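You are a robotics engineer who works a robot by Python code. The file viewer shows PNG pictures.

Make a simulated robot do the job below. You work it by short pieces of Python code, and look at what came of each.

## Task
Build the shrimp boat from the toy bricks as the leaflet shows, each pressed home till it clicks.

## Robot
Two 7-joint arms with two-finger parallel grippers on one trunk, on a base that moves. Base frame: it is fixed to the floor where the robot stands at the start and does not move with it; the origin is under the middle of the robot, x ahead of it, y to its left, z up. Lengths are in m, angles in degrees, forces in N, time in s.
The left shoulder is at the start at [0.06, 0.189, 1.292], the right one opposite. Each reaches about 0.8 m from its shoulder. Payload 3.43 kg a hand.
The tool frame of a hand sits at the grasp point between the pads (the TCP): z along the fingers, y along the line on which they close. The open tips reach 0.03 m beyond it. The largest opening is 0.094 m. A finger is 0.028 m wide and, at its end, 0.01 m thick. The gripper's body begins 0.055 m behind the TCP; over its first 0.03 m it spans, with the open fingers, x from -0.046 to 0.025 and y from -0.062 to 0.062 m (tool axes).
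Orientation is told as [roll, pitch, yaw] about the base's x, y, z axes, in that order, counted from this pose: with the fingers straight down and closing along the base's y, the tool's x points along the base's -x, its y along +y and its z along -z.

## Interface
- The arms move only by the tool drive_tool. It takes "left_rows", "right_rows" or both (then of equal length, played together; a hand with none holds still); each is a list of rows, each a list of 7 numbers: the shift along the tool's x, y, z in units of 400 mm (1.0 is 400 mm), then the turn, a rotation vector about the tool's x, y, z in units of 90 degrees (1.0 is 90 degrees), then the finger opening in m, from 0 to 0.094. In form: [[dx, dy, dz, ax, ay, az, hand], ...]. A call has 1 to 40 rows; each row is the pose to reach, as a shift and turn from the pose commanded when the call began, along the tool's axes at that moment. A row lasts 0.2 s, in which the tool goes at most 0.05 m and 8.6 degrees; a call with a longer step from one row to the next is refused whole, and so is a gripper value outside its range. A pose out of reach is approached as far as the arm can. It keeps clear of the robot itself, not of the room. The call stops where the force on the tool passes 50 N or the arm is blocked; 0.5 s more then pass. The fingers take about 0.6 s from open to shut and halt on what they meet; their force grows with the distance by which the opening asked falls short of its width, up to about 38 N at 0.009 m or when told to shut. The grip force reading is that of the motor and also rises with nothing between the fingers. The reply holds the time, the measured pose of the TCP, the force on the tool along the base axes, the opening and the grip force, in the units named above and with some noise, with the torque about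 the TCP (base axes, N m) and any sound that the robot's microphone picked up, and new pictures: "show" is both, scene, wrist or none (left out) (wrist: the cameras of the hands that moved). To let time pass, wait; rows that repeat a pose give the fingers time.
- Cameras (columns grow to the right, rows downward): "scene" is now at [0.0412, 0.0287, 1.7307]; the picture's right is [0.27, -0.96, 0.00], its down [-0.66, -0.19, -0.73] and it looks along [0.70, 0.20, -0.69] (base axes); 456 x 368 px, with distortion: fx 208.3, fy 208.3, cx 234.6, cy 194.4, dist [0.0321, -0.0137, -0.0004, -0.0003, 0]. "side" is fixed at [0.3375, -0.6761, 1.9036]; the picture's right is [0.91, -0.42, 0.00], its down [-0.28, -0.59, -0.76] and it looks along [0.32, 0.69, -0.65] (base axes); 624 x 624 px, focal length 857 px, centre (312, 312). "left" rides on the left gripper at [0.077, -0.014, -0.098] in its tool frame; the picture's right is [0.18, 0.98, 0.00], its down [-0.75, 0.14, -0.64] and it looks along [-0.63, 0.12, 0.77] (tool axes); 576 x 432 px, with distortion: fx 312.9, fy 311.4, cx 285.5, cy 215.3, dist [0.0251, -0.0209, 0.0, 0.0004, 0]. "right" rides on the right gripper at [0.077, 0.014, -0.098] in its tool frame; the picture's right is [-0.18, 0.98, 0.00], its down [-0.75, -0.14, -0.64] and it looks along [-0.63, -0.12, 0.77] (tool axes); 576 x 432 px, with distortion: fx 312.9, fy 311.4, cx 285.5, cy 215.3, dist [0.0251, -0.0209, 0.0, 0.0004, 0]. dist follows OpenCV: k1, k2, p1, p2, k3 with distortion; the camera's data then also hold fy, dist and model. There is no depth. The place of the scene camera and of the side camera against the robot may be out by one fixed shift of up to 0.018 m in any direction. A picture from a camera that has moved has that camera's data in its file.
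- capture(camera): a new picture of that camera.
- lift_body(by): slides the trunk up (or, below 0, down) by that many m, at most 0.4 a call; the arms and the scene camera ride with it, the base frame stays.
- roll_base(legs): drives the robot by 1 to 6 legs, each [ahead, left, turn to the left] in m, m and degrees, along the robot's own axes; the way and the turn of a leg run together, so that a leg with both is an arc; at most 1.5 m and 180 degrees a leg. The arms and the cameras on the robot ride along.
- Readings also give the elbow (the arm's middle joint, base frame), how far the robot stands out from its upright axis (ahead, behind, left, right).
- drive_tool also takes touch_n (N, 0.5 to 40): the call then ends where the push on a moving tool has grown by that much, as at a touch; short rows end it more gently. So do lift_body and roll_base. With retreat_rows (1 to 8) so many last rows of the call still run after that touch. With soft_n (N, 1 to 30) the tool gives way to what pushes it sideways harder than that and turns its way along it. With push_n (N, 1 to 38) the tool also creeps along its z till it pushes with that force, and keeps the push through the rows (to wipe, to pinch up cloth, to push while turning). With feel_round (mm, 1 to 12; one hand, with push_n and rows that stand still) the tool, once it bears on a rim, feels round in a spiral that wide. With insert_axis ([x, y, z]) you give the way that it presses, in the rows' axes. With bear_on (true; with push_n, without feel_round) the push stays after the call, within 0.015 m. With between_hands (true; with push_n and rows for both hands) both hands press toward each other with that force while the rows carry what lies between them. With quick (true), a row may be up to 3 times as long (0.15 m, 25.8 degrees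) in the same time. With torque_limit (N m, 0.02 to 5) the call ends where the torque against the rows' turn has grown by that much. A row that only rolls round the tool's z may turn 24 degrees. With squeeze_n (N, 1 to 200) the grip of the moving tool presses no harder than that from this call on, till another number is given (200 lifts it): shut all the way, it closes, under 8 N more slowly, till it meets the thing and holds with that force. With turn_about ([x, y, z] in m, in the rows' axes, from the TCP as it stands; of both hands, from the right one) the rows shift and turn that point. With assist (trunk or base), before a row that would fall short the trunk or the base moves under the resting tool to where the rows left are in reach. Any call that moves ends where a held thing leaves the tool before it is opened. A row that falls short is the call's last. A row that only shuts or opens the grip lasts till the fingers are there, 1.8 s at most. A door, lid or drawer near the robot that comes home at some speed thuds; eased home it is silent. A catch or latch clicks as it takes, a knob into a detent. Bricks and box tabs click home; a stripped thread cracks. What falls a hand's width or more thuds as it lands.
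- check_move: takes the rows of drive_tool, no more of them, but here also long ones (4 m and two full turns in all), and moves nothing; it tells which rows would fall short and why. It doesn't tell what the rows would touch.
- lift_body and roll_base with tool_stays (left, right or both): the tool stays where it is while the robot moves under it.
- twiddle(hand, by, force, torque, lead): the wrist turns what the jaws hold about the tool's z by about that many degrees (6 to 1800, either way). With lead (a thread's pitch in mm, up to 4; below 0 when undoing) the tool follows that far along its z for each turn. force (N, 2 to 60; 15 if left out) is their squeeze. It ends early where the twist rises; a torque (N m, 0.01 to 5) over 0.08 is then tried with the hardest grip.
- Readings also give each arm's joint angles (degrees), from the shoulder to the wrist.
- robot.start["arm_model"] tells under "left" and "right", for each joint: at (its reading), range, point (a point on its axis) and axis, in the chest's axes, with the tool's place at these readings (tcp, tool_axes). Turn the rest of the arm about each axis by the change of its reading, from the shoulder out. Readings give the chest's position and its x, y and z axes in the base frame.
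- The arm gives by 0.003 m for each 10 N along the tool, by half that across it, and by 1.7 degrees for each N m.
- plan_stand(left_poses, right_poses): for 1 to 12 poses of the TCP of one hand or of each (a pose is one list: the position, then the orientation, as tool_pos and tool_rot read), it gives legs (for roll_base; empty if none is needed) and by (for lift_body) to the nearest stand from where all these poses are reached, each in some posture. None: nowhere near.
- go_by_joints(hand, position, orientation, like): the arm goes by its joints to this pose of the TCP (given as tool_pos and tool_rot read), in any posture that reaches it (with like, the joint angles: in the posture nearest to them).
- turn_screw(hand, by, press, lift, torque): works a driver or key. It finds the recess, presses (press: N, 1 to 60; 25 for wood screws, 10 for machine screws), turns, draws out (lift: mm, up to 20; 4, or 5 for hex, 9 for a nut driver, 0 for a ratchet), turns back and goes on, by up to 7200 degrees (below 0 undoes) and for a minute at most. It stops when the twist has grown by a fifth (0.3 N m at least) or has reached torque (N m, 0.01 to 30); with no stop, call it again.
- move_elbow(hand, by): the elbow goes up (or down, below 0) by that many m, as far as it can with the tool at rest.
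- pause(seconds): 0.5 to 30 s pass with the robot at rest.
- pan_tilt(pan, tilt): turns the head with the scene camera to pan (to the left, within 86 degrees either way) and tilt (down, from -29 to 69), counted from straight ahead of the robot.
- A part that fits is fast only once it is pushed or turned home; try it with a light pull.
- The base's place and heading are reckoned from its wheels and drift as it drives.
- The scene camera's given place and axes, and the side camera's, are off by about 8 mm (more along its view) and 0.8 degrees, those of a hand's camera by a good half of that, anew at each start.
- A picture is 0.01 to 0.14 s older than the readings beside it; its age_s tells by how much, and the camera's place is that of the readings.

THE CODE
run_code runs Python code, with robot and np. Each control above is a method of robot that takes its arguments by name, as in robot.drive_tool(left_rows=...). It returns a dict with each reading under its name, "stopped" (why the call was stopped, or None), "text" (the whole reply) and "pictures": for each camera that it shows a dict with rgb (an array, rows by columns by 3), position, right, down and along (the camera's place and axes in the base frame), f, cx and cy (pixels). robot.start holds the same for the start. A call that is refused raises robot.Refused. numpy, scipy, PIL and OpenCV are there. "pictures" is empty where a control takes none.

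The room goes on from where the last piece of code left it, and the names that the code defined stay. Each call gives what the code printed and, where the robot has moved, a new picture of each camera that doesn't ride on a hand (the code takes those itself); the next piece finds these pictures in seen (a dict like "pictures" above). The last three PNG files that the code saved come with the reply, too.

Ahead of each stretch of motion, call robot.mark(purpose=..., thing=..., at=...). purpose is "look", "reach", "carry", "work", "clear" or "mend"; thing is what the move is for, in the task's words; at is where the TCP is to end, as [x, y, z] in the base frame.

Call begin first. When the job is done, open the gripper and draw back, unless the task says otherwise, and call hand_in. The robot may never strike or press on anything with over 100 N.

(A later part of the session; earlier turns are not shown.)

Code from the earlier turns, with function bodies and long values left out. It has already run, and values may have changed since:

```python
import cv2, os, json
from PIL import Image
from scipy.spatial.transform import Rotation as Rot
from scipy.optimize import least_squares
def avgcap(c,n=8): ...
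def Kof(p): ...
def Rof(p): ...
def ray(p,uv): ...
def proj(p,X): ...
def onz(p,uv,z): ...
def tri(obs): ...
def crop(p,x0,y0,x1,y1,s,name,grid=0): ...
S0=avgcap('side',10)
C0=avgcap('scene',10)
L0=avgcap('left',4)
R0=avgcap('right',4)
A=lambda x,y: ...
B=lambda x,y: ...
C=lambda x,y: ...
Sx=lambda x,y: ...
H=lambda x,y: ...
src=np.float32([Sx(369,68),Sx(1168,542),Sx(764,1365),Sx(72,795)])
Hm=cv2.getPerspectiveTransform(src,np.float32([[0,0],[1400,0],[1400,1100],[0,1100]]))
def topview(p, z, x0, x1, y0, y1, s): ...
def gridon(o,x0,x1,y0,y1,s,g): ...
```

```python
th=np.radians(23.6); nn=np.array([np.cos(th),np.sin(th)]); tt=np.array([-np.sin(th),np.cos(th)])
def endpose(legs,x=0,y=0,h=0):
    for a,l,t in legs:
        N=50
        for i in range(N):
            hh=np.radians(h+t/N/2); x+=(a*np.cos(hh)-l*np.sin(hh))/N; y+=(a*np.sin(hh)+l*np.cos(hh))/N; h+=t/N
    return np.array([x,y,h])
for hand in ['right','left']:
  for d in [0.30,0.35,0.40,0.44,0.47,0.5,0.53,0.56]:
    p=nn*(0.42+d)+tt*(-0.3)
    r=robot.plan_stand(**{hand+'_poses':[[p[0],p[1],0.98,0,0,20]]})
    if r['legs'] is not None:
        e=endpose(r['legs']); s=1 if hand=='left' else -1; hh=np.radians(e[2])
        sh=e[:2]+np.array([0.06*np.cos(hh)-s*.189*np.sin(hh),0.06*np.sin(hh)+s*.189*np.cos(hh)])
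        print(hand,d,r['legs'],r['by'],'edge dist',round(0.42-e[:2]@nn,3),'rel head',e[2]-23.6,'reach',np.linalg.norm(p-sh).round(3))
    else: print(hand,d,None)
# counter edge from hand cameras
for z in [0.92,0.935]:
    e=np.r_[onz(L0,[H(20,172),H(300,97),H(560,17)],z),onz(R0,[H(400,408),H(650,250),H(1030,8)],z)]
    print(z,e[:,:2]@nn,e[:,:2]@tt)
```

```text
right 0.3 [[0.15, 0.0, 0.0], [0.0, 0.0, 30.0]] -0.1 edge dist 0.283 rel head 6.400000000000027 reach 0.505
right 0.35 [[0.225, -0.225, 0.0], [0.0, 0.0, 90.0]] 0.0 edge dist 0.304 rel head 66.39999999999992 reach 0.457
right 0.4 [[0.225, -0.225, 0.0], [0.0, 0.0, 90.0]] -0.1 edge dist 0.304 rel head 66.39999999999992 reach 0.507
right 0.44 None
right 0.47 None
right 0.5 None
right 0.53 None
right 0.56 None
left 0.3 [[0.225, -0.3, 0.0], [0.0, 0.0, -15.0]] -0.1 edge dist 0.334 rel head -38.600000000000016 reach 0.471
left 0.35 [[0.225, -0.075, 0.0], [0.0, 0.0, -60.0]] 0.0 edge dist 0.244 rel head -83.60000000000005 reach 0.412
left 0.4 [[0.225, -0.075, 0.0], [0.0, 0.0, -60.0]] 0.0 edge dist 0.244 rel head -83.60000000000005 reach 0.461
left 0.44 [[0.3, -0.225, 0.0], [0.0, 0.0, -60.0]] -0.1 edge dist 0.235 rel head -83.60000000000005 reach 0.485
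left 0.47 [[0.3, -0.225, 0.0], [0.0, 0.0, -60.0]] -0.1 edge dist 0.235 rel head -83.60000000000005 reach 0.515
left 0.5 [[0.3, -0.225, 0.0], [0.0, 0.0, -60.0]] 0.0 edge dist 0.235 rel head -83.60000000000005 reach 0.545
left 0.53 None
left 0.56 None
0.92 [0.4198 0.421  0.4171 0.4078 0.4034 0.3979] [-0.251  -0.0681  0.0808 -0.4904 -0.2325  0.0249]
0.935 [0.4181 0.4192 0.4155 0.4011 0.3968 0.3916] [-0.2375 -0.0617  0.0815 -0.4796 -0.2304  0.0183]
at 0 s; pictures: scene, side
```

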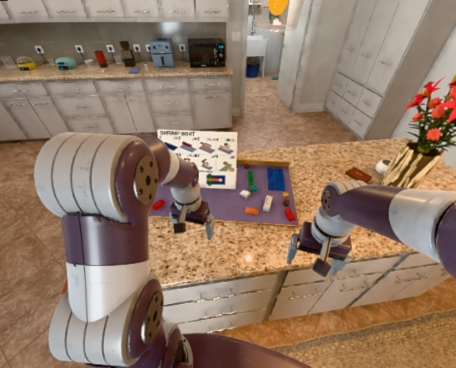

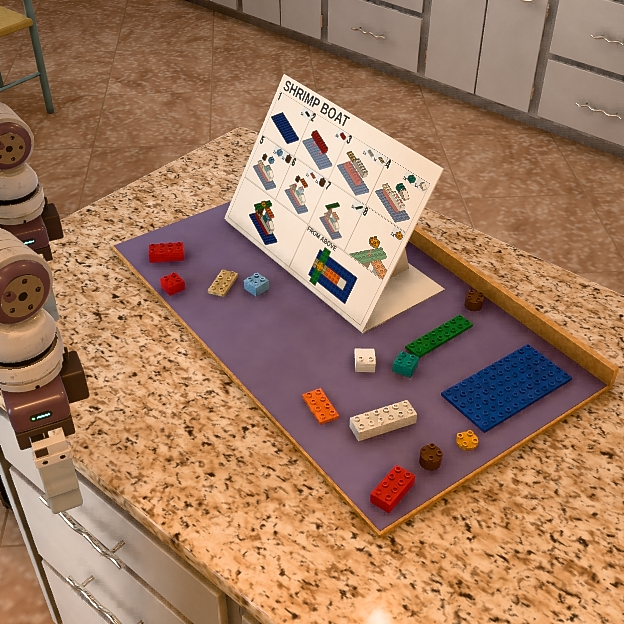

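```python
import time
t0=time.time()
res={}
def q(hand,d,t,pitch=0,z=0.98,yaw=23):
    p=nn*(0.42+d)+tt*t
    r=robot.plan_stand(**{hand+'_poses':[[p[0],p[1],z,0,pitch,yaw]]})
    if r['legs'] is not None:
        e=endpose(r['legs']); s=1 if hand=='left' else -1; hh=np.radians(e[2])
        sh=e[:2]+np.array([0.06*np.cos(hh)-s*.189*np.sin(hh),0.06*np.sin(hh)+s*.189*np.cos(hh)])
        print(hand,d,t,pitch,e.round(3),r['by'],'edge dist',round(0.42-e[:2]@nn,3),'rel head',round(e[2]-23.6),'reach',np.linalg.norm(p-sh).round(3))
    else: print(hand,d,t,pitch,None)
for hand in ['left','right']:
  for t in [-0.4,-0.1,0.2]:
    for d in [0.46,0.5,0.52,0.54]:
        if time.time()-t0<100: q(hand,d,t)
print(time.time()-t0)
```

```text
left 0.46 -0.4 0 [  0.3    -0.225 -60.   ] -0.1 edge dist 0.235 rel head -84 reach 0.502
left 0.5 -0.4 0 [  0.3    -0.225 -60.   ] 0.0 edge dist 0.235 rel head -84 reach 0.542
left 0.52 -0.4 0 None
left 0.54 -0.4 0 None
left 0.46 -0.1 0 [  0.225  -0.075 -60.   ] -0.1 edge dist 0.244 rel head -84 reach 0.519
left 0.5 -0.1 0 None
left 0.52 -0.1 0 None
left 0.54 -0.1 0 None
left 0.46 0.2 0 None
left 0.5 0.2 0 None
left 0.52 0.2 0 None
left 0.54 0.2 0 None
right 0.46 -0.4 0 None
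right 0.5 -0.4 0 None
right 0.52 -0.4 0 None
right 0.54 -0.4 0 None
right 0.46 -0.1 0 None
right 0.5 -0.1 0 None
right 0.52 -0.1 0 None
right 0.54 -0.1 0 None
right 0.46 0.2 0 [ 0.     0.525 60.   ] -0.1 edge dist 0.21 rel head 36 reach 0.535
right 0.5 0.2 0 [  0.975   1.125 -15.   ] 0.0 edge dist -0.924 rel head -39 reach 0.436
right 0.52 0.2 0 [  0.975   1.125 -15.   ] 0.0 edge dist -0.924 rel head -39 reach 0.42
right 0.54 0.2 0 [0.9 1.2 0. ] -0.1 edge dist -0.885 rel head -24 reach 0.472
12.58033037185669
at 0 s; pictures: scene, side
```

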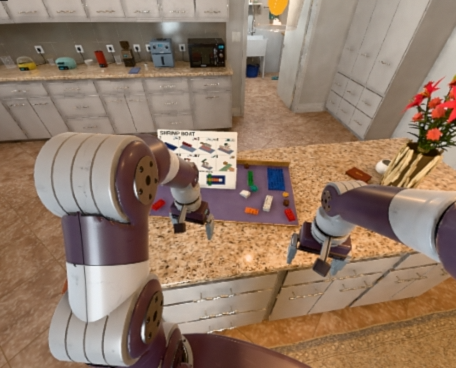

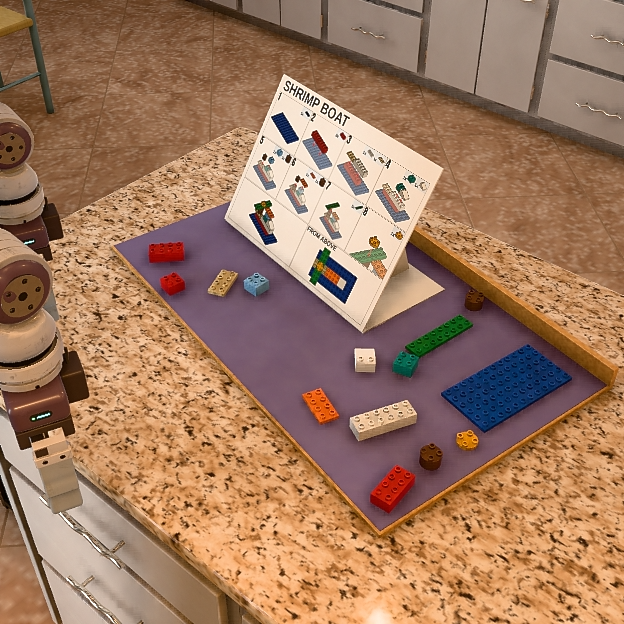

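```python
R00=np.diag([-1.,1,-1])
def RM(rpy): return Rot.from_euler('xyz',rpy,degrees=True).as_matrix()@R00
def RPY(R): return Rot.from_matrix(R@R00).as_euler('xyz',degrees=True)
last=robot.start
def show(r):
    global last; last=r
    print({k:(np.round(v,4).tolist() if not isinstance(v,(str,type(None))) else v) for k,v in r.items() if (k.startswith('left') and k!='left_elbow') or k in('stopped','time','robot x, y, heading','chest position')})
    known=set(robot.start.keys())
    ex={k:v for k,v in r.items() if k not in known}
    if ex: print('EXTRA',ex)
def leg_to(cur,tgt):
    dt=tgt[2]-cur[2]; a=np.radians(cur[2]+dt/2); d=np.array(tgt[:2])-np.array(cur[:2])
    s=np.sinc(np.radians(dt)/2/np.pi)
    return [float((d[0]*np.cos(a)+d[1]*np.sin(a))/s),float((-d[0]*np.sin(a)+d[1]*np.cos(a))/s),float(dt)]
p1=np.r_[0.09*nn+0.04*tt,-62]; p2=np.r_[0.155*nn+0.06*tt,-62]
legs=[leg_to([0,0,0],p1),leg_to(p1,p2)]
print(legs,endpose(legs),p2)
h=np.radians(-62); tcp=p2[:2]+np.array([[np.cos(h),-np.sin(h)],[np.sin(h),np.cos(h)]])@[0.3835,0.2518]
robot.mark(purpose='reach',thing='red 2x4 brick (stand side-on at the counter)',at=[float(tcp[0]),float(tcp[1]),1.21])
r=robot.roll_base(legs=legs); print(r['text']); last=r
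print(robot.capture(camera='left').keys())
```

```text
[[0.020516641772704715, 0.1014085089363612, -62.0], [-0.014954318216295198, 0.06634280945728618, 0.0]] [  0.118   0.117 -62.   ] [  0.118   0.117 -62.   ]
time: 4.4
left_tool_pos: [0.5209, -0.1046, 1.2085]
left_tool_rot: [-0.1, 0.0, -62.3]
left_contact_force: [0.0, 0.3, -0.1]
left_torque: [-0.02, 0.03, 0.04]
left_finger_gap: 0.0939
left_finger_force: 0.1
left_joint angles: [11.4, 8.2, 13.6, 113.8, 0.1, 44.4, -11.4]
left_elbow: [0.3863, 0.0584, 1.5835]
right_tool_pos: [0.2003, -0.2252, 1.2654]
right_tool_rot: [-0.2, 0.0, -62.4]
right_contact_force: [-0.2, -0.4, -0.8]
right_torque: [0.03, 0.02, -0.02]
right_finger_gap: 0.094
right_finger_force: 0.0
right_joint angles: [-20.3, 1.8, 5.6, 119.4, 0.0, 53.3, 20.3]
right_elbow: [0.0221, -0.0657, 1.6038]
trunk travel left (down, up): [-0.864, 0.126]
robot x, y, heading: [0.1198, 0.1146, -62.4]
stands out: [0.431, 0.245, 0.318, 0.271]
chest position: [0.1204, 0.1148, 1.2914]
chest axes: [[0.465, -0.8853, -0.0006], [0.8853, 0.465, -0.002], [0.002, 0.0004, 1.0]]
head pan, tilt: [15.7, 43.3]
dict_keys(['stopped', 'text', 'taken', 'pictures'])
at 4 s; pictures: scene, side
```

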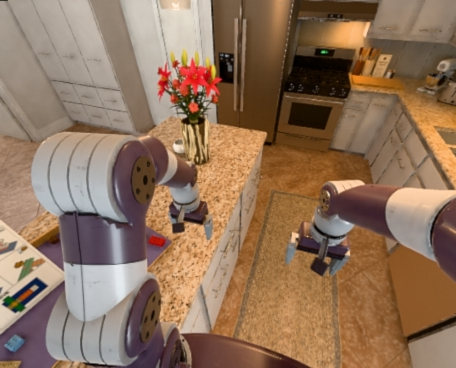

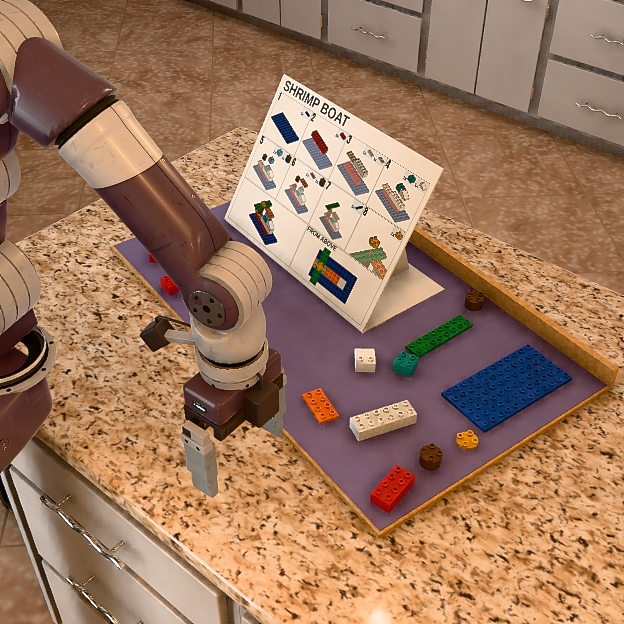

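```python
from scipy.spatial.transform import Slerp
from scipy.ndimage import gaussian_filter1d
def meas(r=None):
    r=r or last
    return np.array(r['left_tool_pos'],float),RM(r['left_tool_rot'])
grip=0.094
def plan(wps,vmax=0.045,wmax=8.0,blend=0.8,start=None,ease=True):
    """wps: list of (pos,R,grip); smooth path from the present pose; returns list of (pos,R,grip)"""
    p0,R0_=start or meas()
    Ps=[p0]+[np.array(w[0],float) for w in wps]; Rs=[R0_]+[w[1] for w in wps]; G=[grip]+[w[2] for w in wps]
    T=[0]
    for i in range(1,len(Ps)):
        ang=np.degrees(Rot.from_matrix(Rs[i-1].T@Rs[i]).magnitude())
        v=wps[i-1][3] if len(wps[i-1])>3 else vmax
        T.append(T[-1]+max(np.linalg.norm(Ps[i]-Ps[i-1])/v,ang/wmax,0.05))
    T=np.array(T); sl=Slerp(T,Rot.from_matrix(np.array(Rs))); Ps=np.array(Ps)
    def at(s):
        w=min(blend,s,T[-1]-s); ss=np.clip(s+np.linspace(-w,w,15),0,T[-1])
        return np.array([np.interp(ss,T,Ps[:,k]).mean() for k in range(3)]),sl(ss).mean().as_matrix(),float(np.interp(s,T,G))
    N=int(np.ceil(T[-1]+(1.0 if ease else 0)))
    st=np.ones(N)
    if ease and N>2: st[0]=st[-1]=0.5
    S=np.cumsum(st)/st.sum()*T[-1]; S[-1]=T[-1]
    return [at(s) for s in S]
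def torows(path,start=None):
    p0,R0_=start or meas()
    return [[*map(float,R0_.T@(p-p0)/0.4),*map(float,np.degrees(Rot.from_matrix(R0_.T@R).as_rotvec())/90),float(np.clip(g,0,0.094))] for p,R,g in path]
def go(wps,check=True,dry=False,pk={},**kw):
    global grip
    rows=torows(plan(wps,**pk))
    if check or dry:
        c=robot.check_move(left_rows=rows); print('check',len(rows),c['text'])
        if dry: return c
    r=robot.drive_tool(left_rows=rows,**kw); grip=rows[-1][6]; show(r); return r
CAM0=np.array([0.077,-0.014,-0.098])
Rl=RM([0,-27,5]); camp=np.array([0.69,0.427,1.271])+np.array([0.225,-0.974,0])*0.07
pl=camp-Rl@CAM0; print(pl)
c=go([(pl,Rl,0.05)],dry=True); print(c)
```

```text
[0.8172 0.3826 1.2186]
check 14 every row is in reach
{'stopped': None, 'text': 'every row is in reach', 'every row is in reach': '', 'pictures': {}}
at 4 s; pictures: scene, side
```

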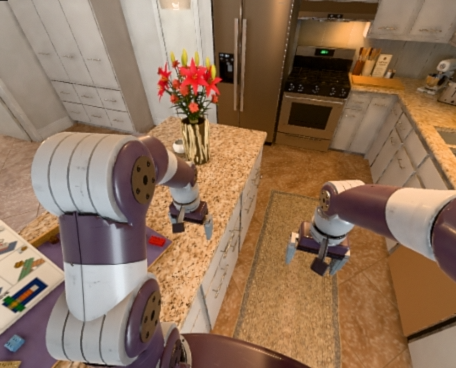

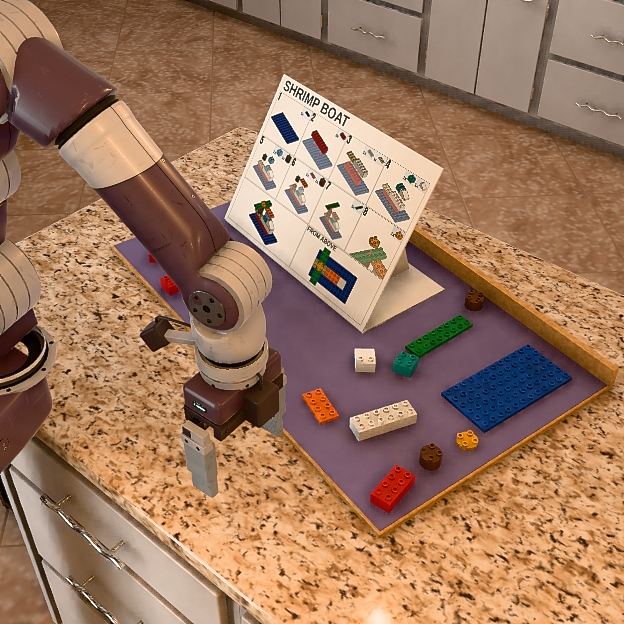

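```python
robot.mark(purpose='look',thing='leaflet',at=pl.tolist())
r=go([(pl,Rl,0.05)],check=False)
V=[]  # hand camera views
def snap(n=6,tag=''):
    p=avgcap('left',n); p['tcp'],p['R']=meas(); p['tag']=tag; p['gap']=last['left_finger_gap']; p['base']=np.array(last['robot x, y, heading']); V.append(p); return p
v=snap(8,'leaf1')
crop(v['rgb'][::-1,::-1],0,0,576,432,2.5,'a.png')
print([robot.capture(camera='left')['pictures']['left']['position'] for i in range(3)], v['tcp']+v['R']@CAM0)
```

```text
{'stopped': None, 'time': 8.5, 'left_tool_pos': [0.817, 0.382, 1.2197], 'left_tool_rot': [0.1, -26.9, 4.9], 'left_contact_force': [0.6, -0.2, -0.4], 'left_torque': [0.02, 0.03, 0.05], 'left_finger_gap': 0.0491, 'left_finger_force': 0.1, 'left_joint angles': [90.9, 32.9, 10.0, 79.1, 18.7, 34.3, -37.1], "left joints allow a turn about the tool's z of": [130.0, -210.0], 'robot x, y, heading': [0.1196, 0.1144, -62.4], 'chest position': [0.1179, 0.1137, 1.2917]}
EXTRA {"left joints allow a turn about the tool's z of": [130.0, -210.0]}
[array([0.7034, 0.3595, 1.2722]), array([0.7034, 0.3595, 1.2722]), array([0.7034, 0.3595, 1.2722])] [0.7056 0.3582 1.2722]
at 8 s; pictures: scene, side, a.png
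```

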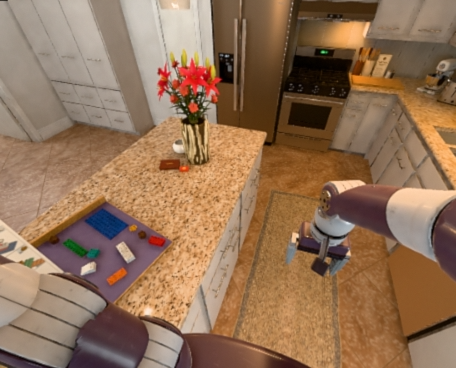

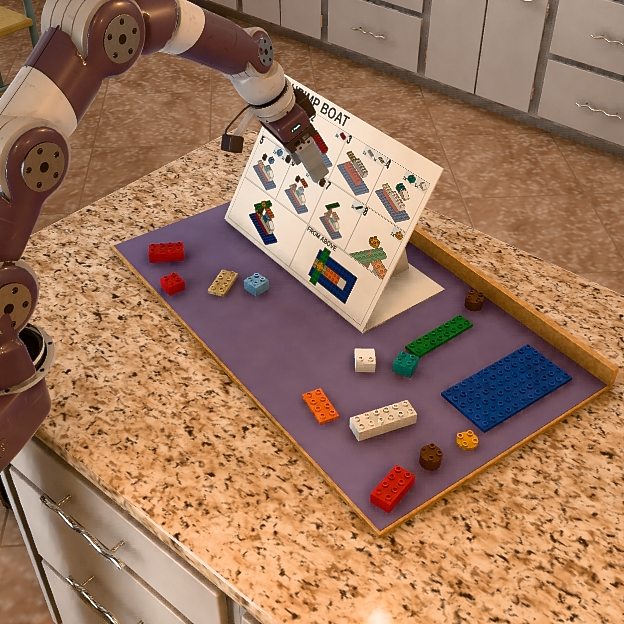

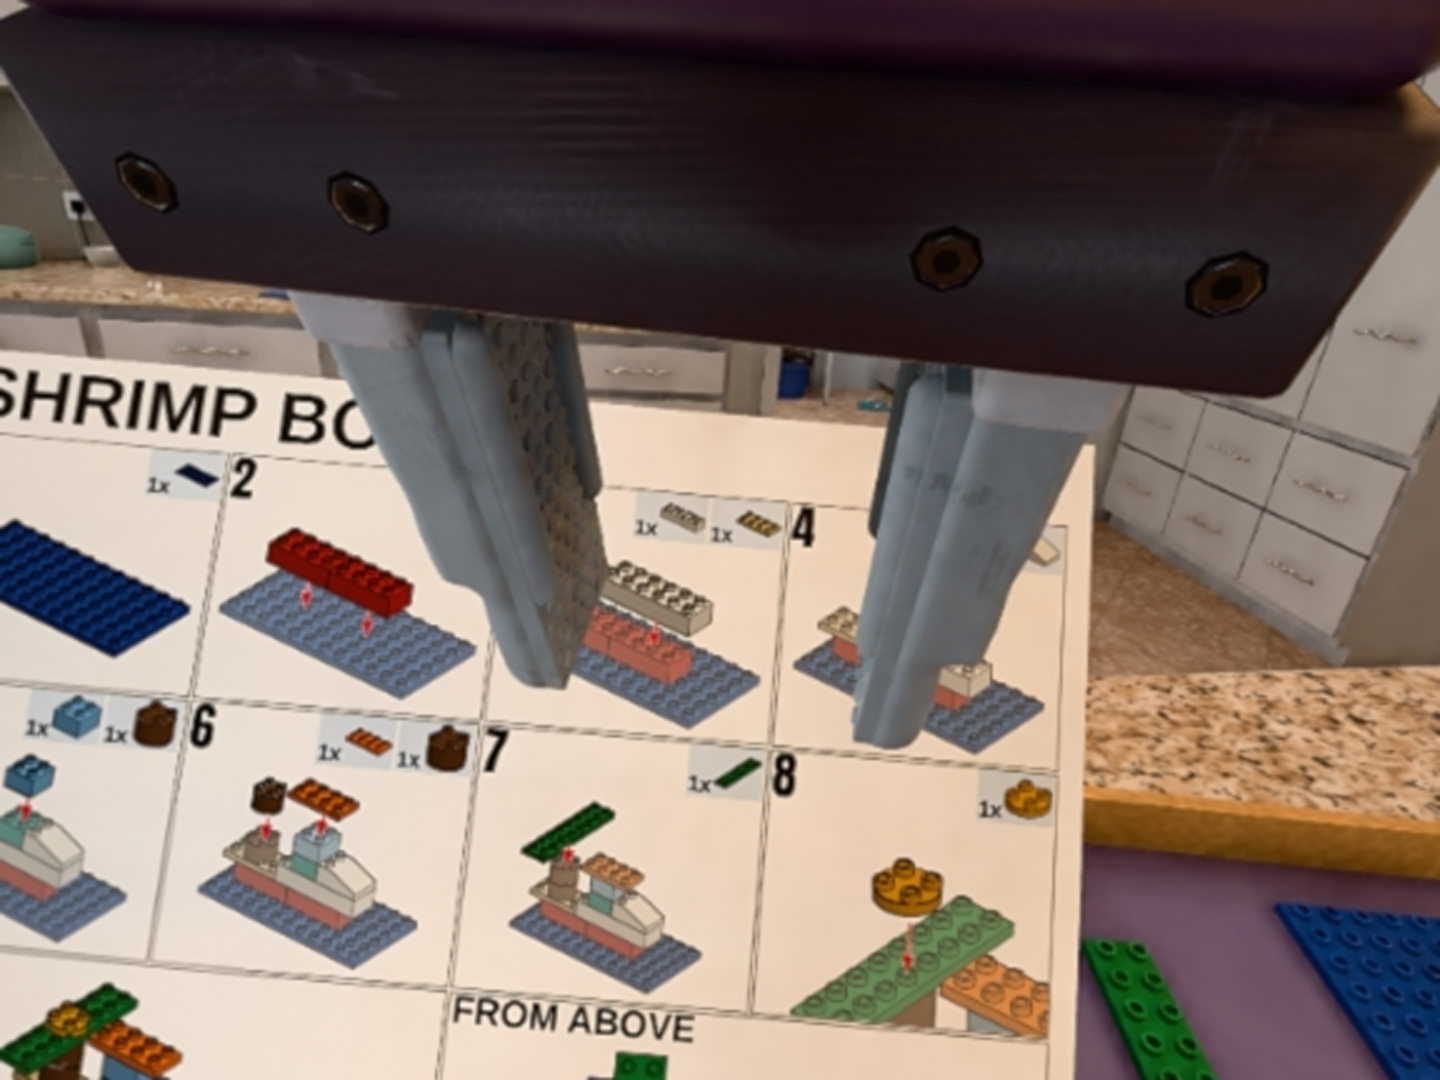

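```python
im=v['rgb'][::-1,::-1].copy()
crop(im,80,200,200,285,10,'a.png')
crop(im,70,300,180,392,11,'b.png')
crop(im,195,210,425,402,6,'c.png')
print(v['R'].T@(v['position']-v['tcp']), v['R'].T@Rof(v))
p0,R0_=meas(robot.start); print(R0_.T@(L0['position']-p0), R0_.T@Rof(L0))
```

```text
[ 0.0789 -0.0125 -0.0989] [[ 0.1826 -0.7544 -0.6305]
 [ 0.9832  0.1416  0.1153]
 [ 0.0023 -0.6409  0.7676]]
[ 0.0778 -0.0124 -0.0966] [[ 0.1853 -0.7536 -0.6307]
 [ 0.9827  0.1427  0.1183]
 [ 0.0009 -0.6417  0.767 ]]
at 8 s; pictures: a.png, b.png, c.png
```

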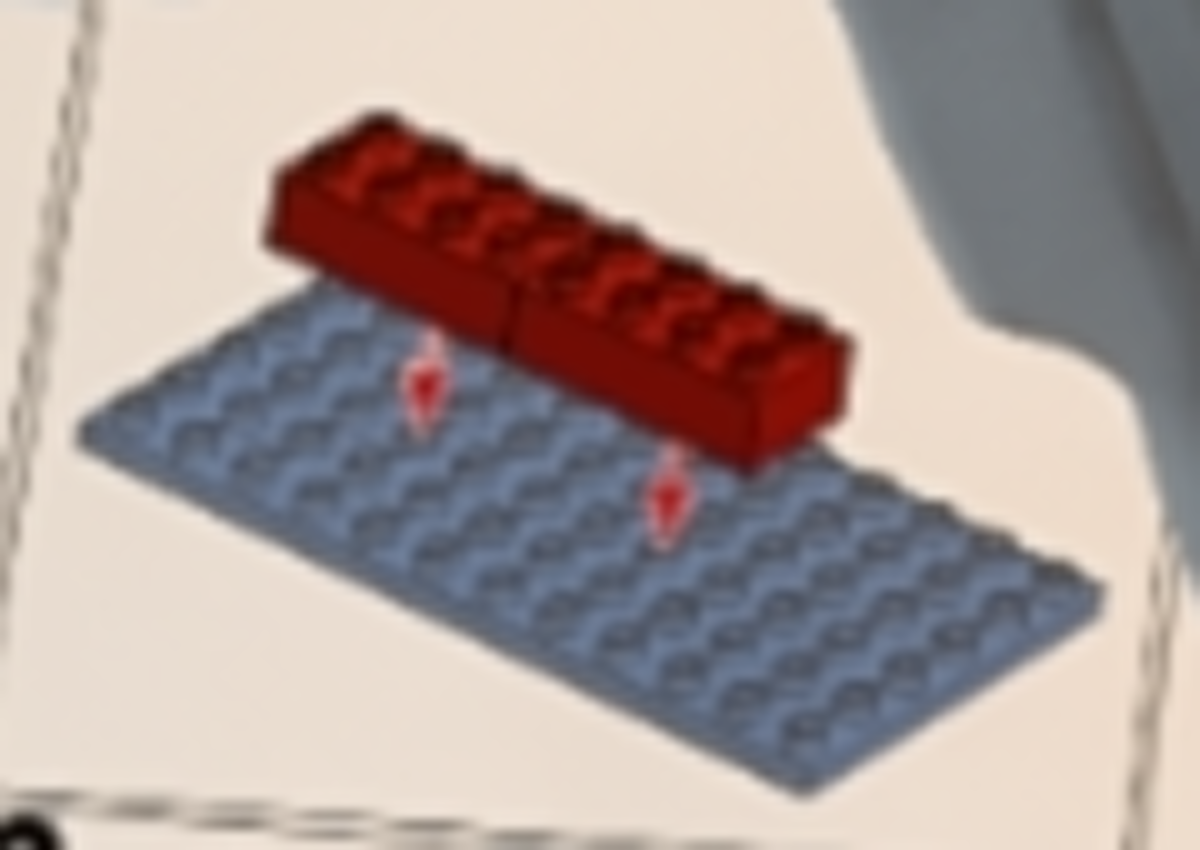

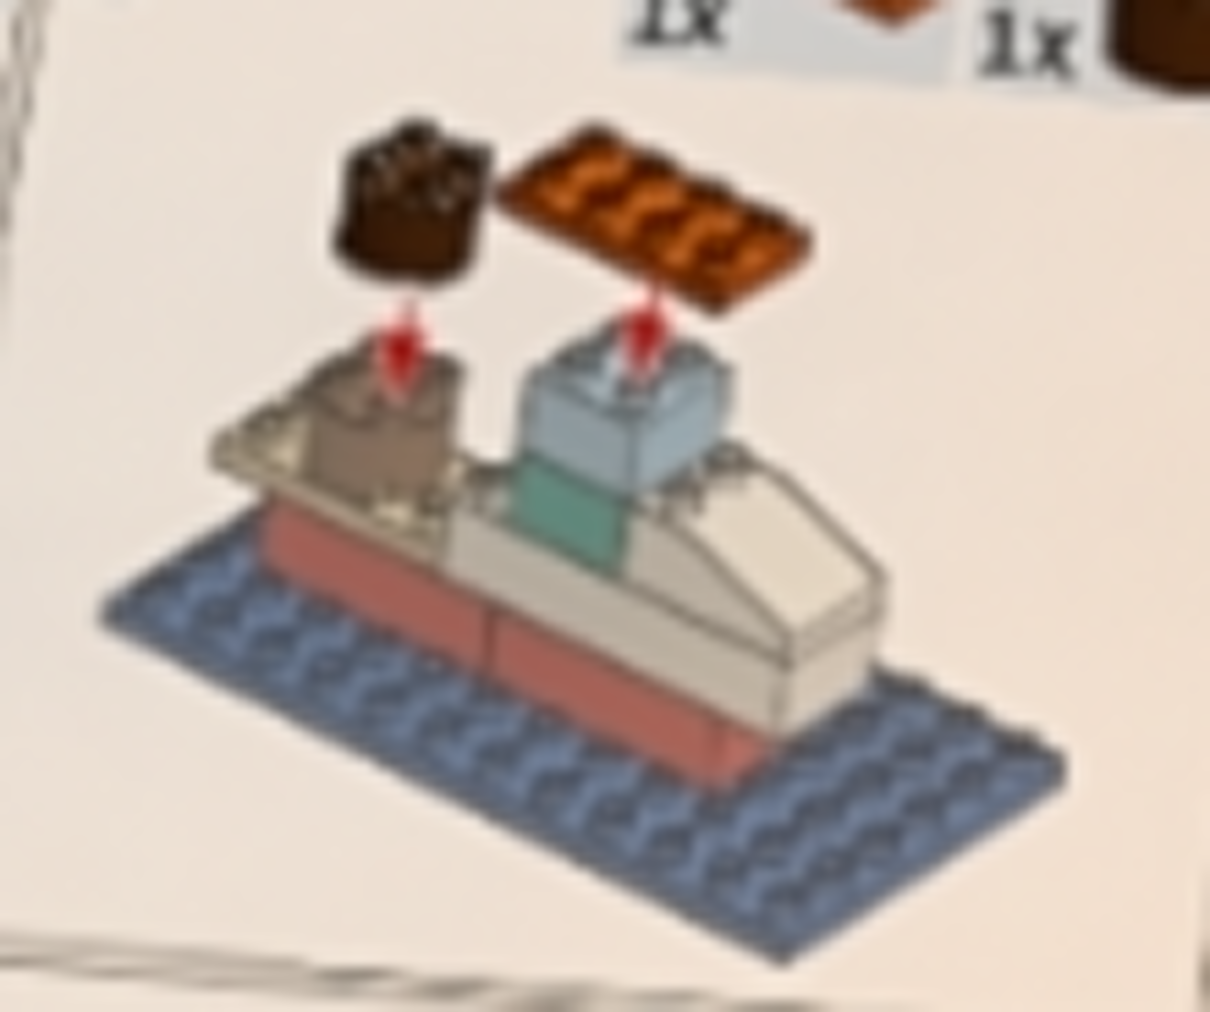

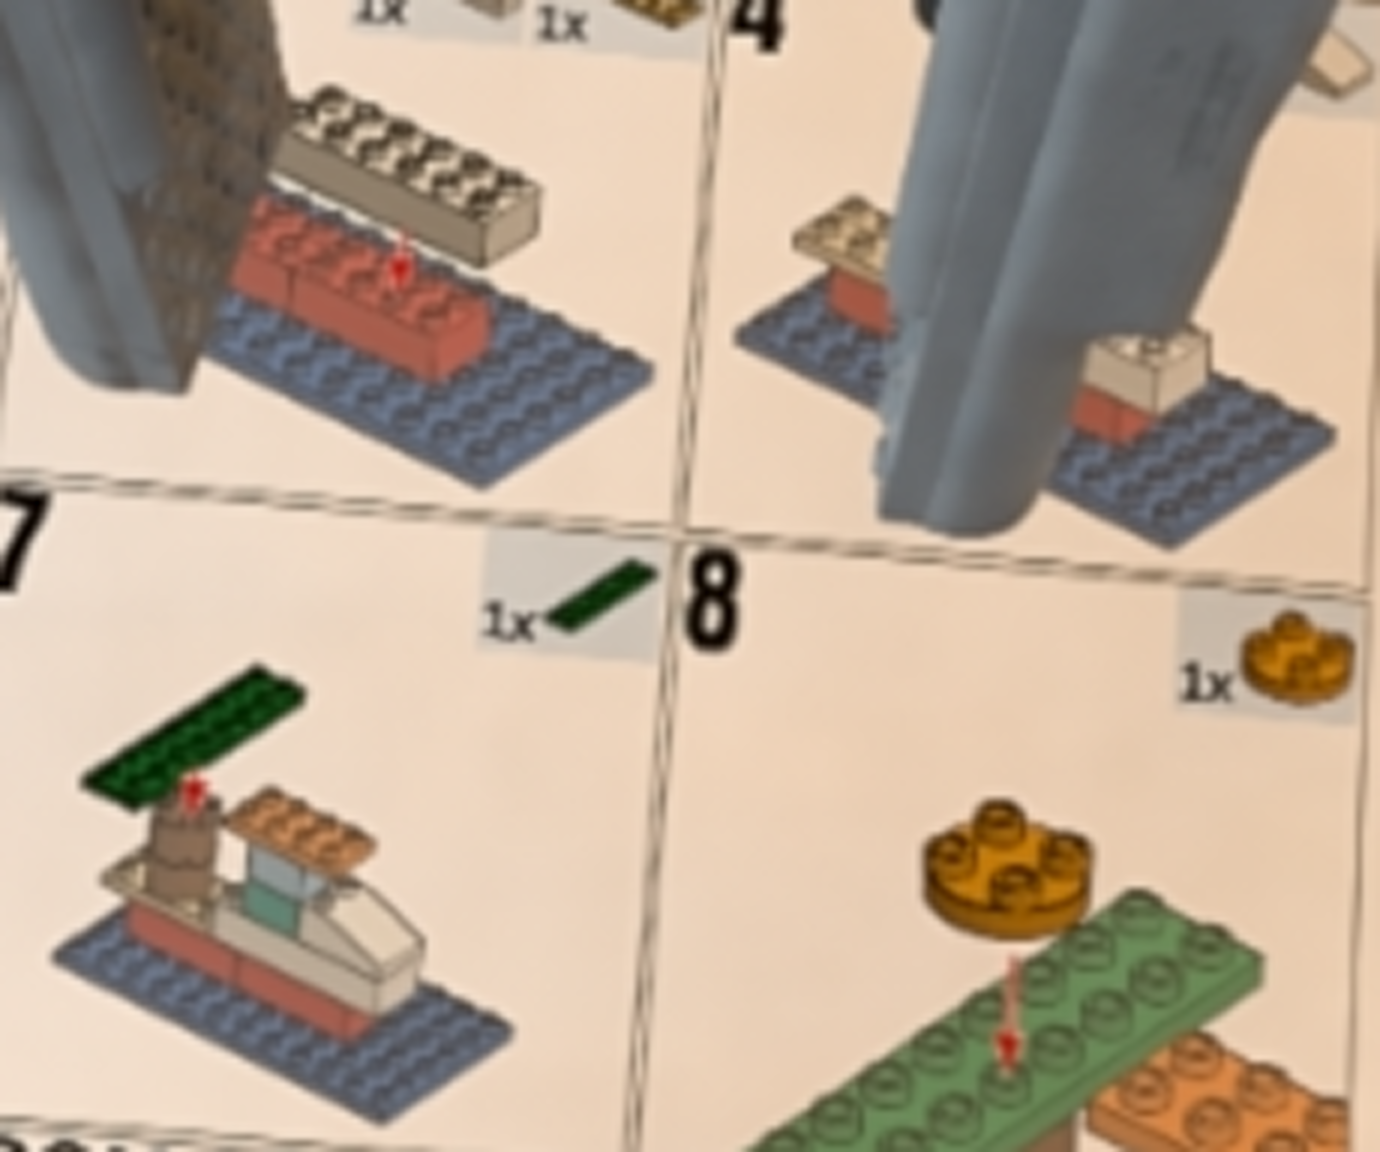

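```python
st=onz(S0,[B(317,333),B(371,330),B(421,326),B(475,323),B(315,362),B(369,361),B(420,358),B(472,350)],0.967)
c=st.mean(0); d=(st[3]+st[7]-st[0]-st[4])/2; yaw=np.degrees(np.arctan2(d[1],d[0])); print(c,yaw,np.linalg.norm(d)/3)
tg=np.array([c[0],c[1],1.05])
robot.mark(purpose='reach',thing='red 2x4 brick',at=[c[0],c[1],0.985])
r=go([(tg,RM([0,0,yaw]),0.05)])
v=snap(8,'redL hover')
crop(v,0,0,576,432,2.5,'a.png',20)
```

```text
[0.6269 0.5851 0.967 ] -18.12766234021599 0.01589832911448853
check 9 every row is in reach
{'stopped': None, 'time': 11.5, 'left_tool_pos': [0.6249, 0.5844, 1.0494], 'left_tool_rot': [0.0, -0.1, -17.9], 'left_contact_force': [-0.7, 0.3, 0.4], 'left_torque': [-0.02, 0.01, 0.02], 'left_finger_gap': 0.0491, 'left_finger_force': 0.0, 'left_joint angles': [116.6, 60.6, 8.9, 58.2, 0.0, 52.2, -72.2], "left joints allow a turn about the tool's z of": [100.0, -240.0], 'robot x, y, heading': [0.1196, 0.1144, -62.4], 'chest position': [0.1179, 0.117, 1.2911]}
EXTRA {"left joints allow a turn about the tool's z of": [100.0, -240.0]}
at 12 s; pictures: scene, side, a.png
```

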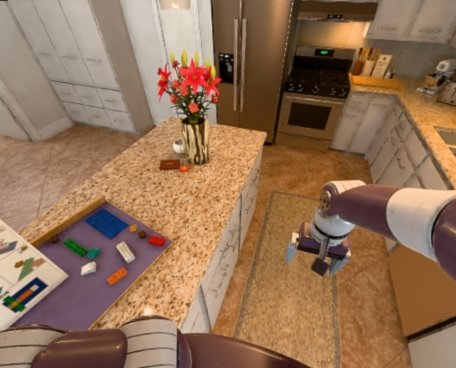

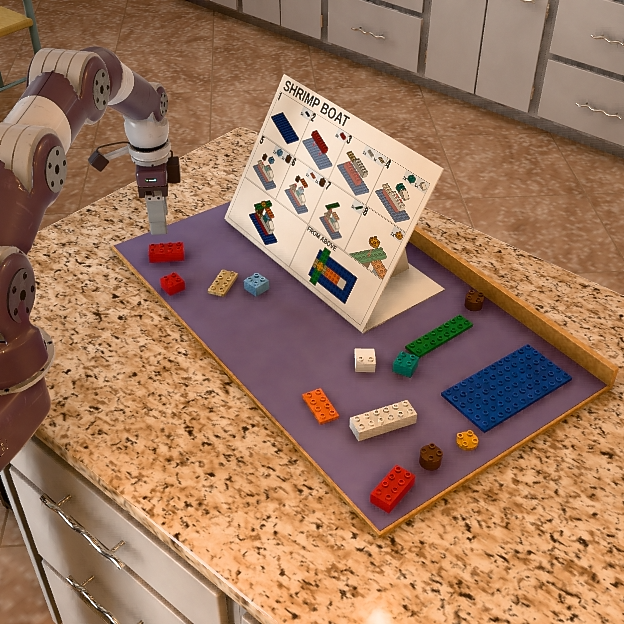

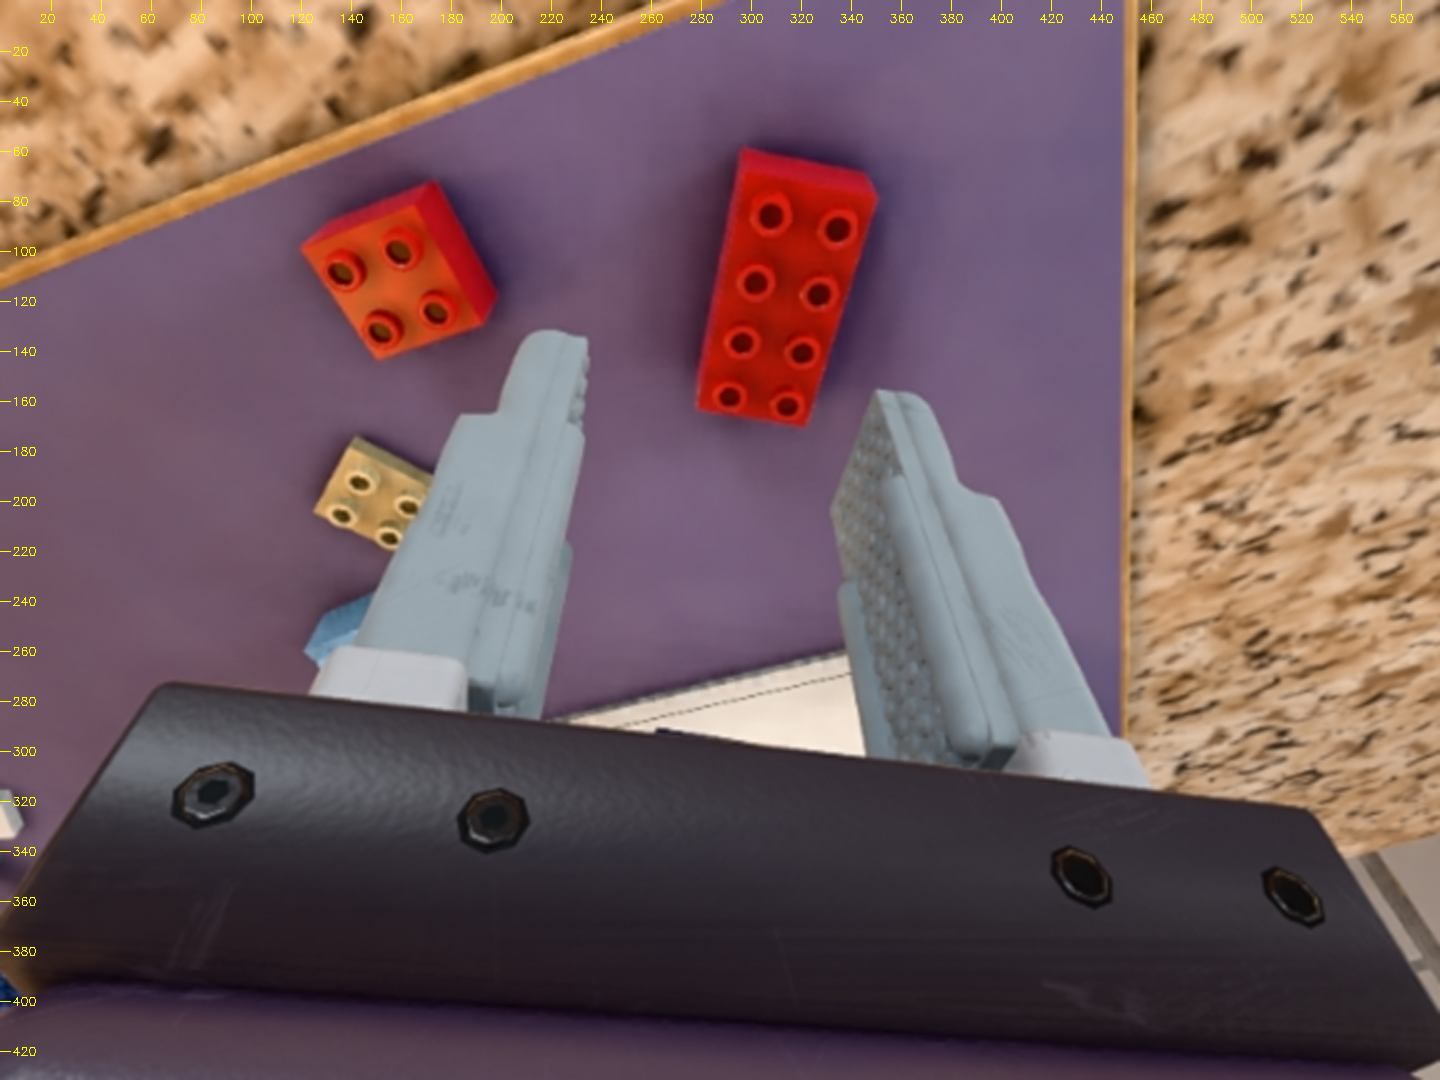

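```python
crop(v,190,45,390,225,7,'a.png',10)
o=np.hstack([L0['rgb'][110:230,130:200],L0['rgb'][130:250,360:430]])
crop(o,0,0,140,120,9,'b.png')
print(v['position'],v['R'].T@(v['position']-v['tcp']), v['R'].T@Rof(v))
```

```text
[0.5459 0.595  1.1464] [ 0.0783 -0.0142 -0.0971] [[ 0.186  -0.7544 -0.6295]
 [ 0.9825  0.1423  0.1198]
 [-0.0008 -0.6408  0.7677]]
at 12 s; pictures: a.png, b.png
```

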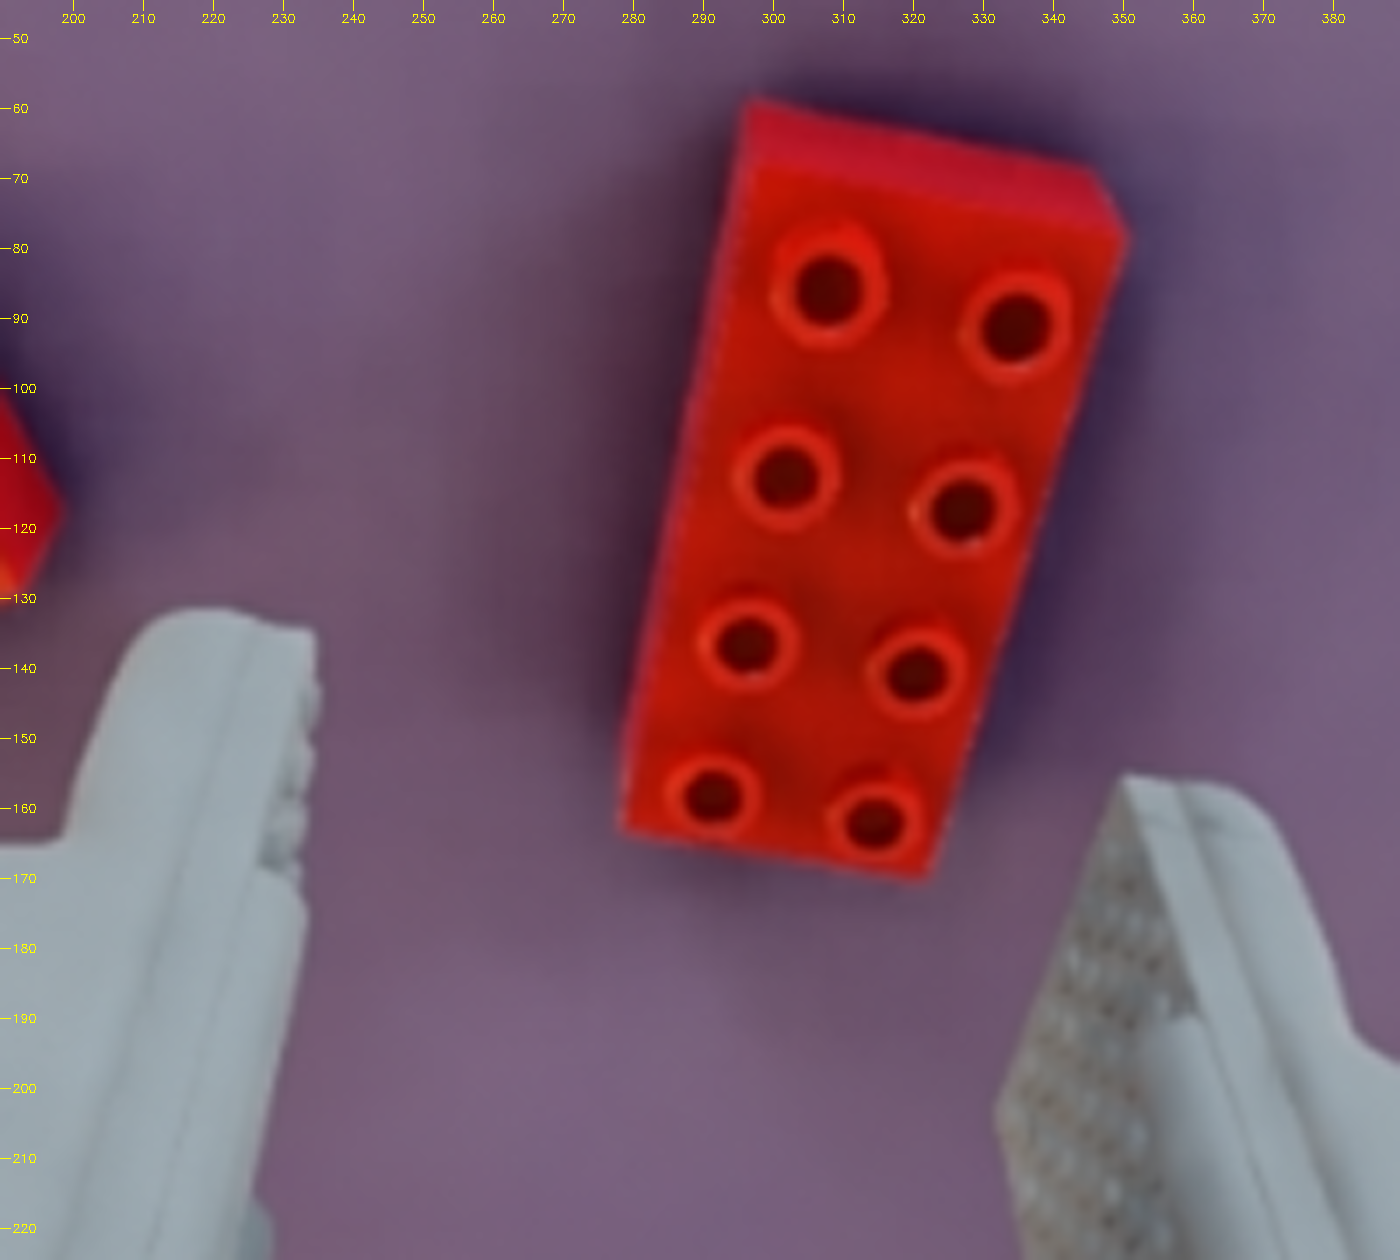

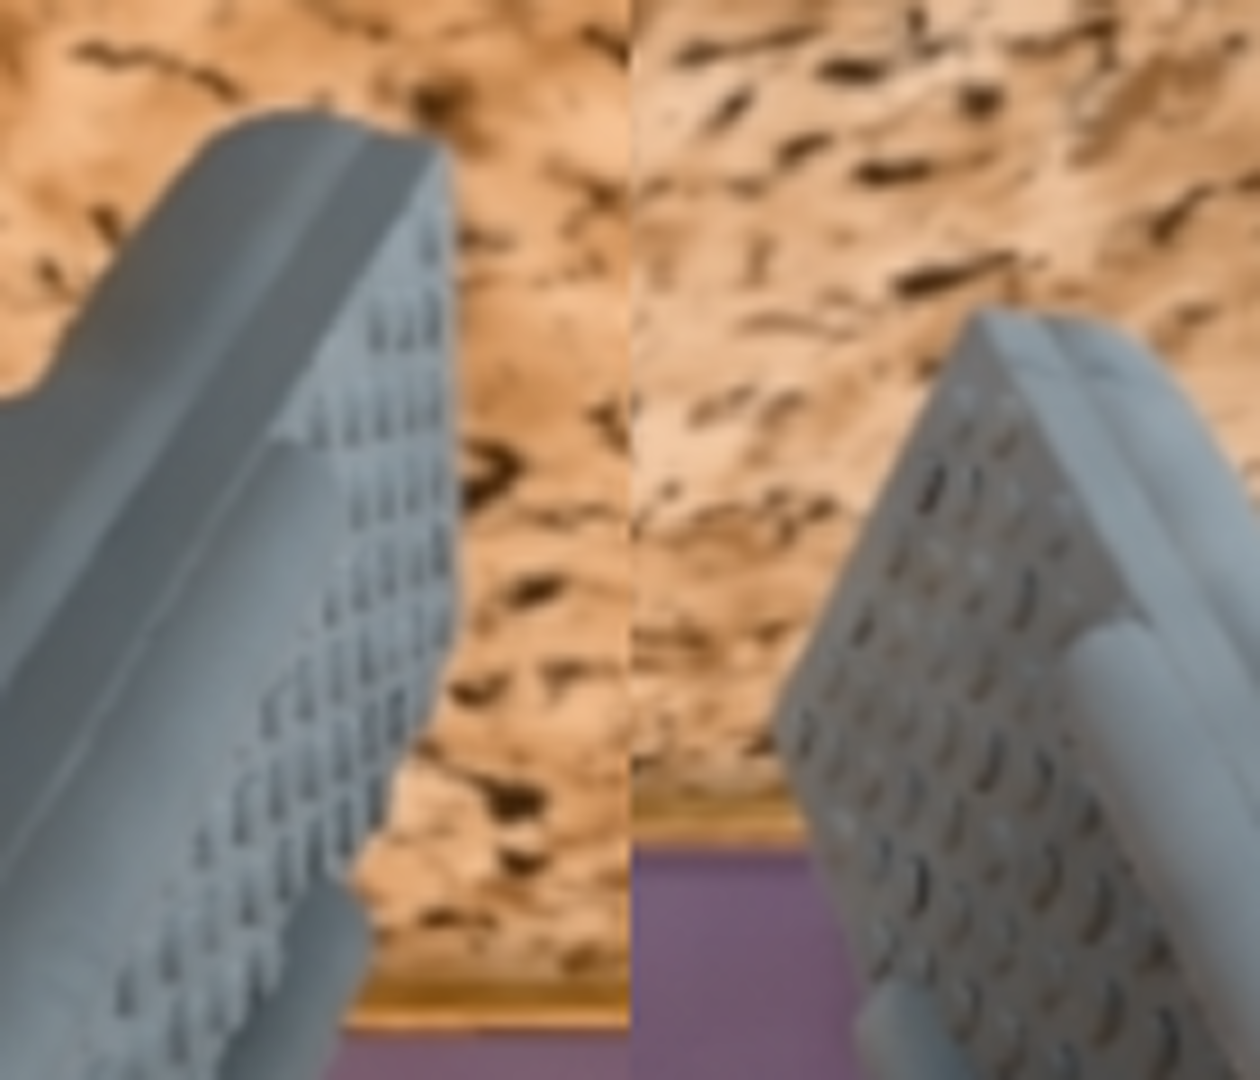

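```python
Rc0=Rot.from_matrix([x['R'].T@Rof(x) for x in V]+[meas(robot.start)[1].T@Rof(L0), R00.T@Rof(L0),R00.T@Rof(L0)]).mean().as_matrix()
print(Rc0)
KL,DL=Kof(v)
def camT(c,Rc):
    return dict(position=np.array(c,float),right=Rc[:,0],down=Rc[:,1],along=Rc[:,2],f=KL[0,0],fy=KL[1,1],cx=KL[0,2],cy=KL[1,2],dist=DL)
fo=[(1,-.0491/2,(234.6,134.6)),(1,.0491/2,(350.1,155.2)),(-1,.0491/2,(331.4,203.1)),(1,-.0939/2,(179.2,125.1)),(1,.0939/2,(398.1,163.9)),(-1,.0939/2,(375.6,210.1)),(-1,-.0939/2,(180.8,178.9))]
def fres(x,wr=1/0.005):
    Rc=Rot.from_rotvec(x[3:6]).as_matrix()@Rc0
    X=[[s*x[6],y+np.sign(y)*x[7],0.03] for s,y,_ in fo]
    return np.r_[(proj(camT(x[:3],Rc),X)-np.array([f[2] for f in fo])).ravel()/0.4,x[3:6]*wr]
for wr in [1e5,200]:
    s=least_squares(fres,np.r_[CAM0,0,0,0,.014,0],args=(wr,),x_scale=1e-3); print(s.x,np.round(s.fun*.4,1))
def holes(p,uv0,rad=7):
    """centres of the dark stud holes near uv0"""
    g=p['rgb'].astype(np.float32)@np.array([.3,.59,.11],np.float32); out=[]
    for u,w in uv0:
        for it in range(3):
            sub=cv2.resize(cv2.getRectSubPix(g,(2*rad+1,2*rad+1),(float(u),float(w))),None,fx=5,fy=5,interpolation=cv2.INTER_CUBIC)
            n=sub.shape[0]; yy,xx=(np.mgrid[:n,:n]-(n-1)/2)/5; rr=np.hypot(xx,yy)
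            lo=np.median(sub[rr<rad*.3]); hi=np.percentile(sub[(rr>rad*.6)&(rr<rad)],70)
            m=((sub<(lo+hi)/2)&(rr<rad)).astype(np.uint8); _,lab=cv2.connectedComponents(m); l=lab[n//2,n//2]
            if l==0: break
            u+=xx[lab==l].mean(); w+=yy[lab==l].mean()
        out.append((u,w))
    return np.array(out)
a=lambda x,y:(190+x/7-.5,45+y/7-.5)
uv=holes(v,[a(828,290),a(1017,327),a(785,477),a(962,510),a(747,645),a(915,673),a(712,797),a(873,823)])
M=np.array([[i-1.5,j-.5,0] for i in range(4) for j in range(2)])*0.016
def Rz(a): return Rot.from_euler('z',a,degrees=True).as_matrix()
f=lambda x:(proj(v,M@Rz(x[3]).T+x[:3])-uv).ravel()
s=least_squares(f,[.627,.585,.967,-18],x_scale=[1e-3]*3+[1]); print(s.x,np.round(s.fun,2))
f2=lambda x:(proj(v,M@(Rz(x[3])@Rot.from_euler('xy',x[4:6],degrees=True).as_matrix()).T+x[:3])-uv).ravel()
s2=least_squares(f2,np.r_[s.x,0,0],x_scale=[1e-3]*3+[1]*3); print(s2.x,np.round(s2.fun,2))
cs=[a(1131,236),a(930,882),a(622,829),a(746,95),a(1093,168)]
g=lambda y:(proj(v,np.array([[-y[0],y[1],-y[2]],[y[0],y[1],-y[2]],[y[0],-y[1],-y[2]],[-y[0],-y[1],-y[3]],[-y[0],y[1],-y[3]]])@Rz(s.x[3]).T+s.x[:3])-cs).ravel()
s3=least_squares(g,[.032,.016,.004,.023],x_scale=1e-3); print(s3.x,s3.fun.round(1))
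```

```text
[[ 0.1842 -0.754  -0.6305]
 [ 0.9829  0.1419  0.1175]
 [ 0.0008 -0.6413  0.7672]]
[ 0.0742 -0.0146 -0.0912  0.     -0.     -0.      0.0134  0.0003] [-0.2  0.5 -0.7 -0.4  0.7 -0.2 -0.2  0.4  0.1 -0.9  0.2 -0.7  0.1  1.1
  0.  -0.  -0. ]
[ 0.0743 -0.0147 -0.0913  0.0028 -0.0011 -0.0062  0.0134  0.0004] [-0.   0.2 -0.5  0.1  0.6  0.   0.1 -0.3  0.1 -0.1 -0.1 -0.1 -0.1  0.3
  0.2 -0.1 -0.5]
[  0.6311   0.6007   0.9599 -17.8189] [-0.02  0.06  0.06 -0.03 -0.08  0.01  0.06 -0.   -0.03  0.07  0.07  0.03
 -0.06 -0.04  0.   -0.11]
[  0.6314   0.6008   0.9592 -17.8866   0.2309  -0.623 ] [ 0.02  0.03 -0.03 -0.02 -0.03 -0.05  0.01 -0.01  0.02  0.04  0.04  0.05
 -0.02 -0.02 -0.02 -0.03]
[0.0316 0.0159 0.004  0.0243] [-0.3  0.  -0.  -0.1 -0.4  0.2 -0.1  0.2  0.  -0.2]
at 12 s; pictures: none, as the robot has not moved
```

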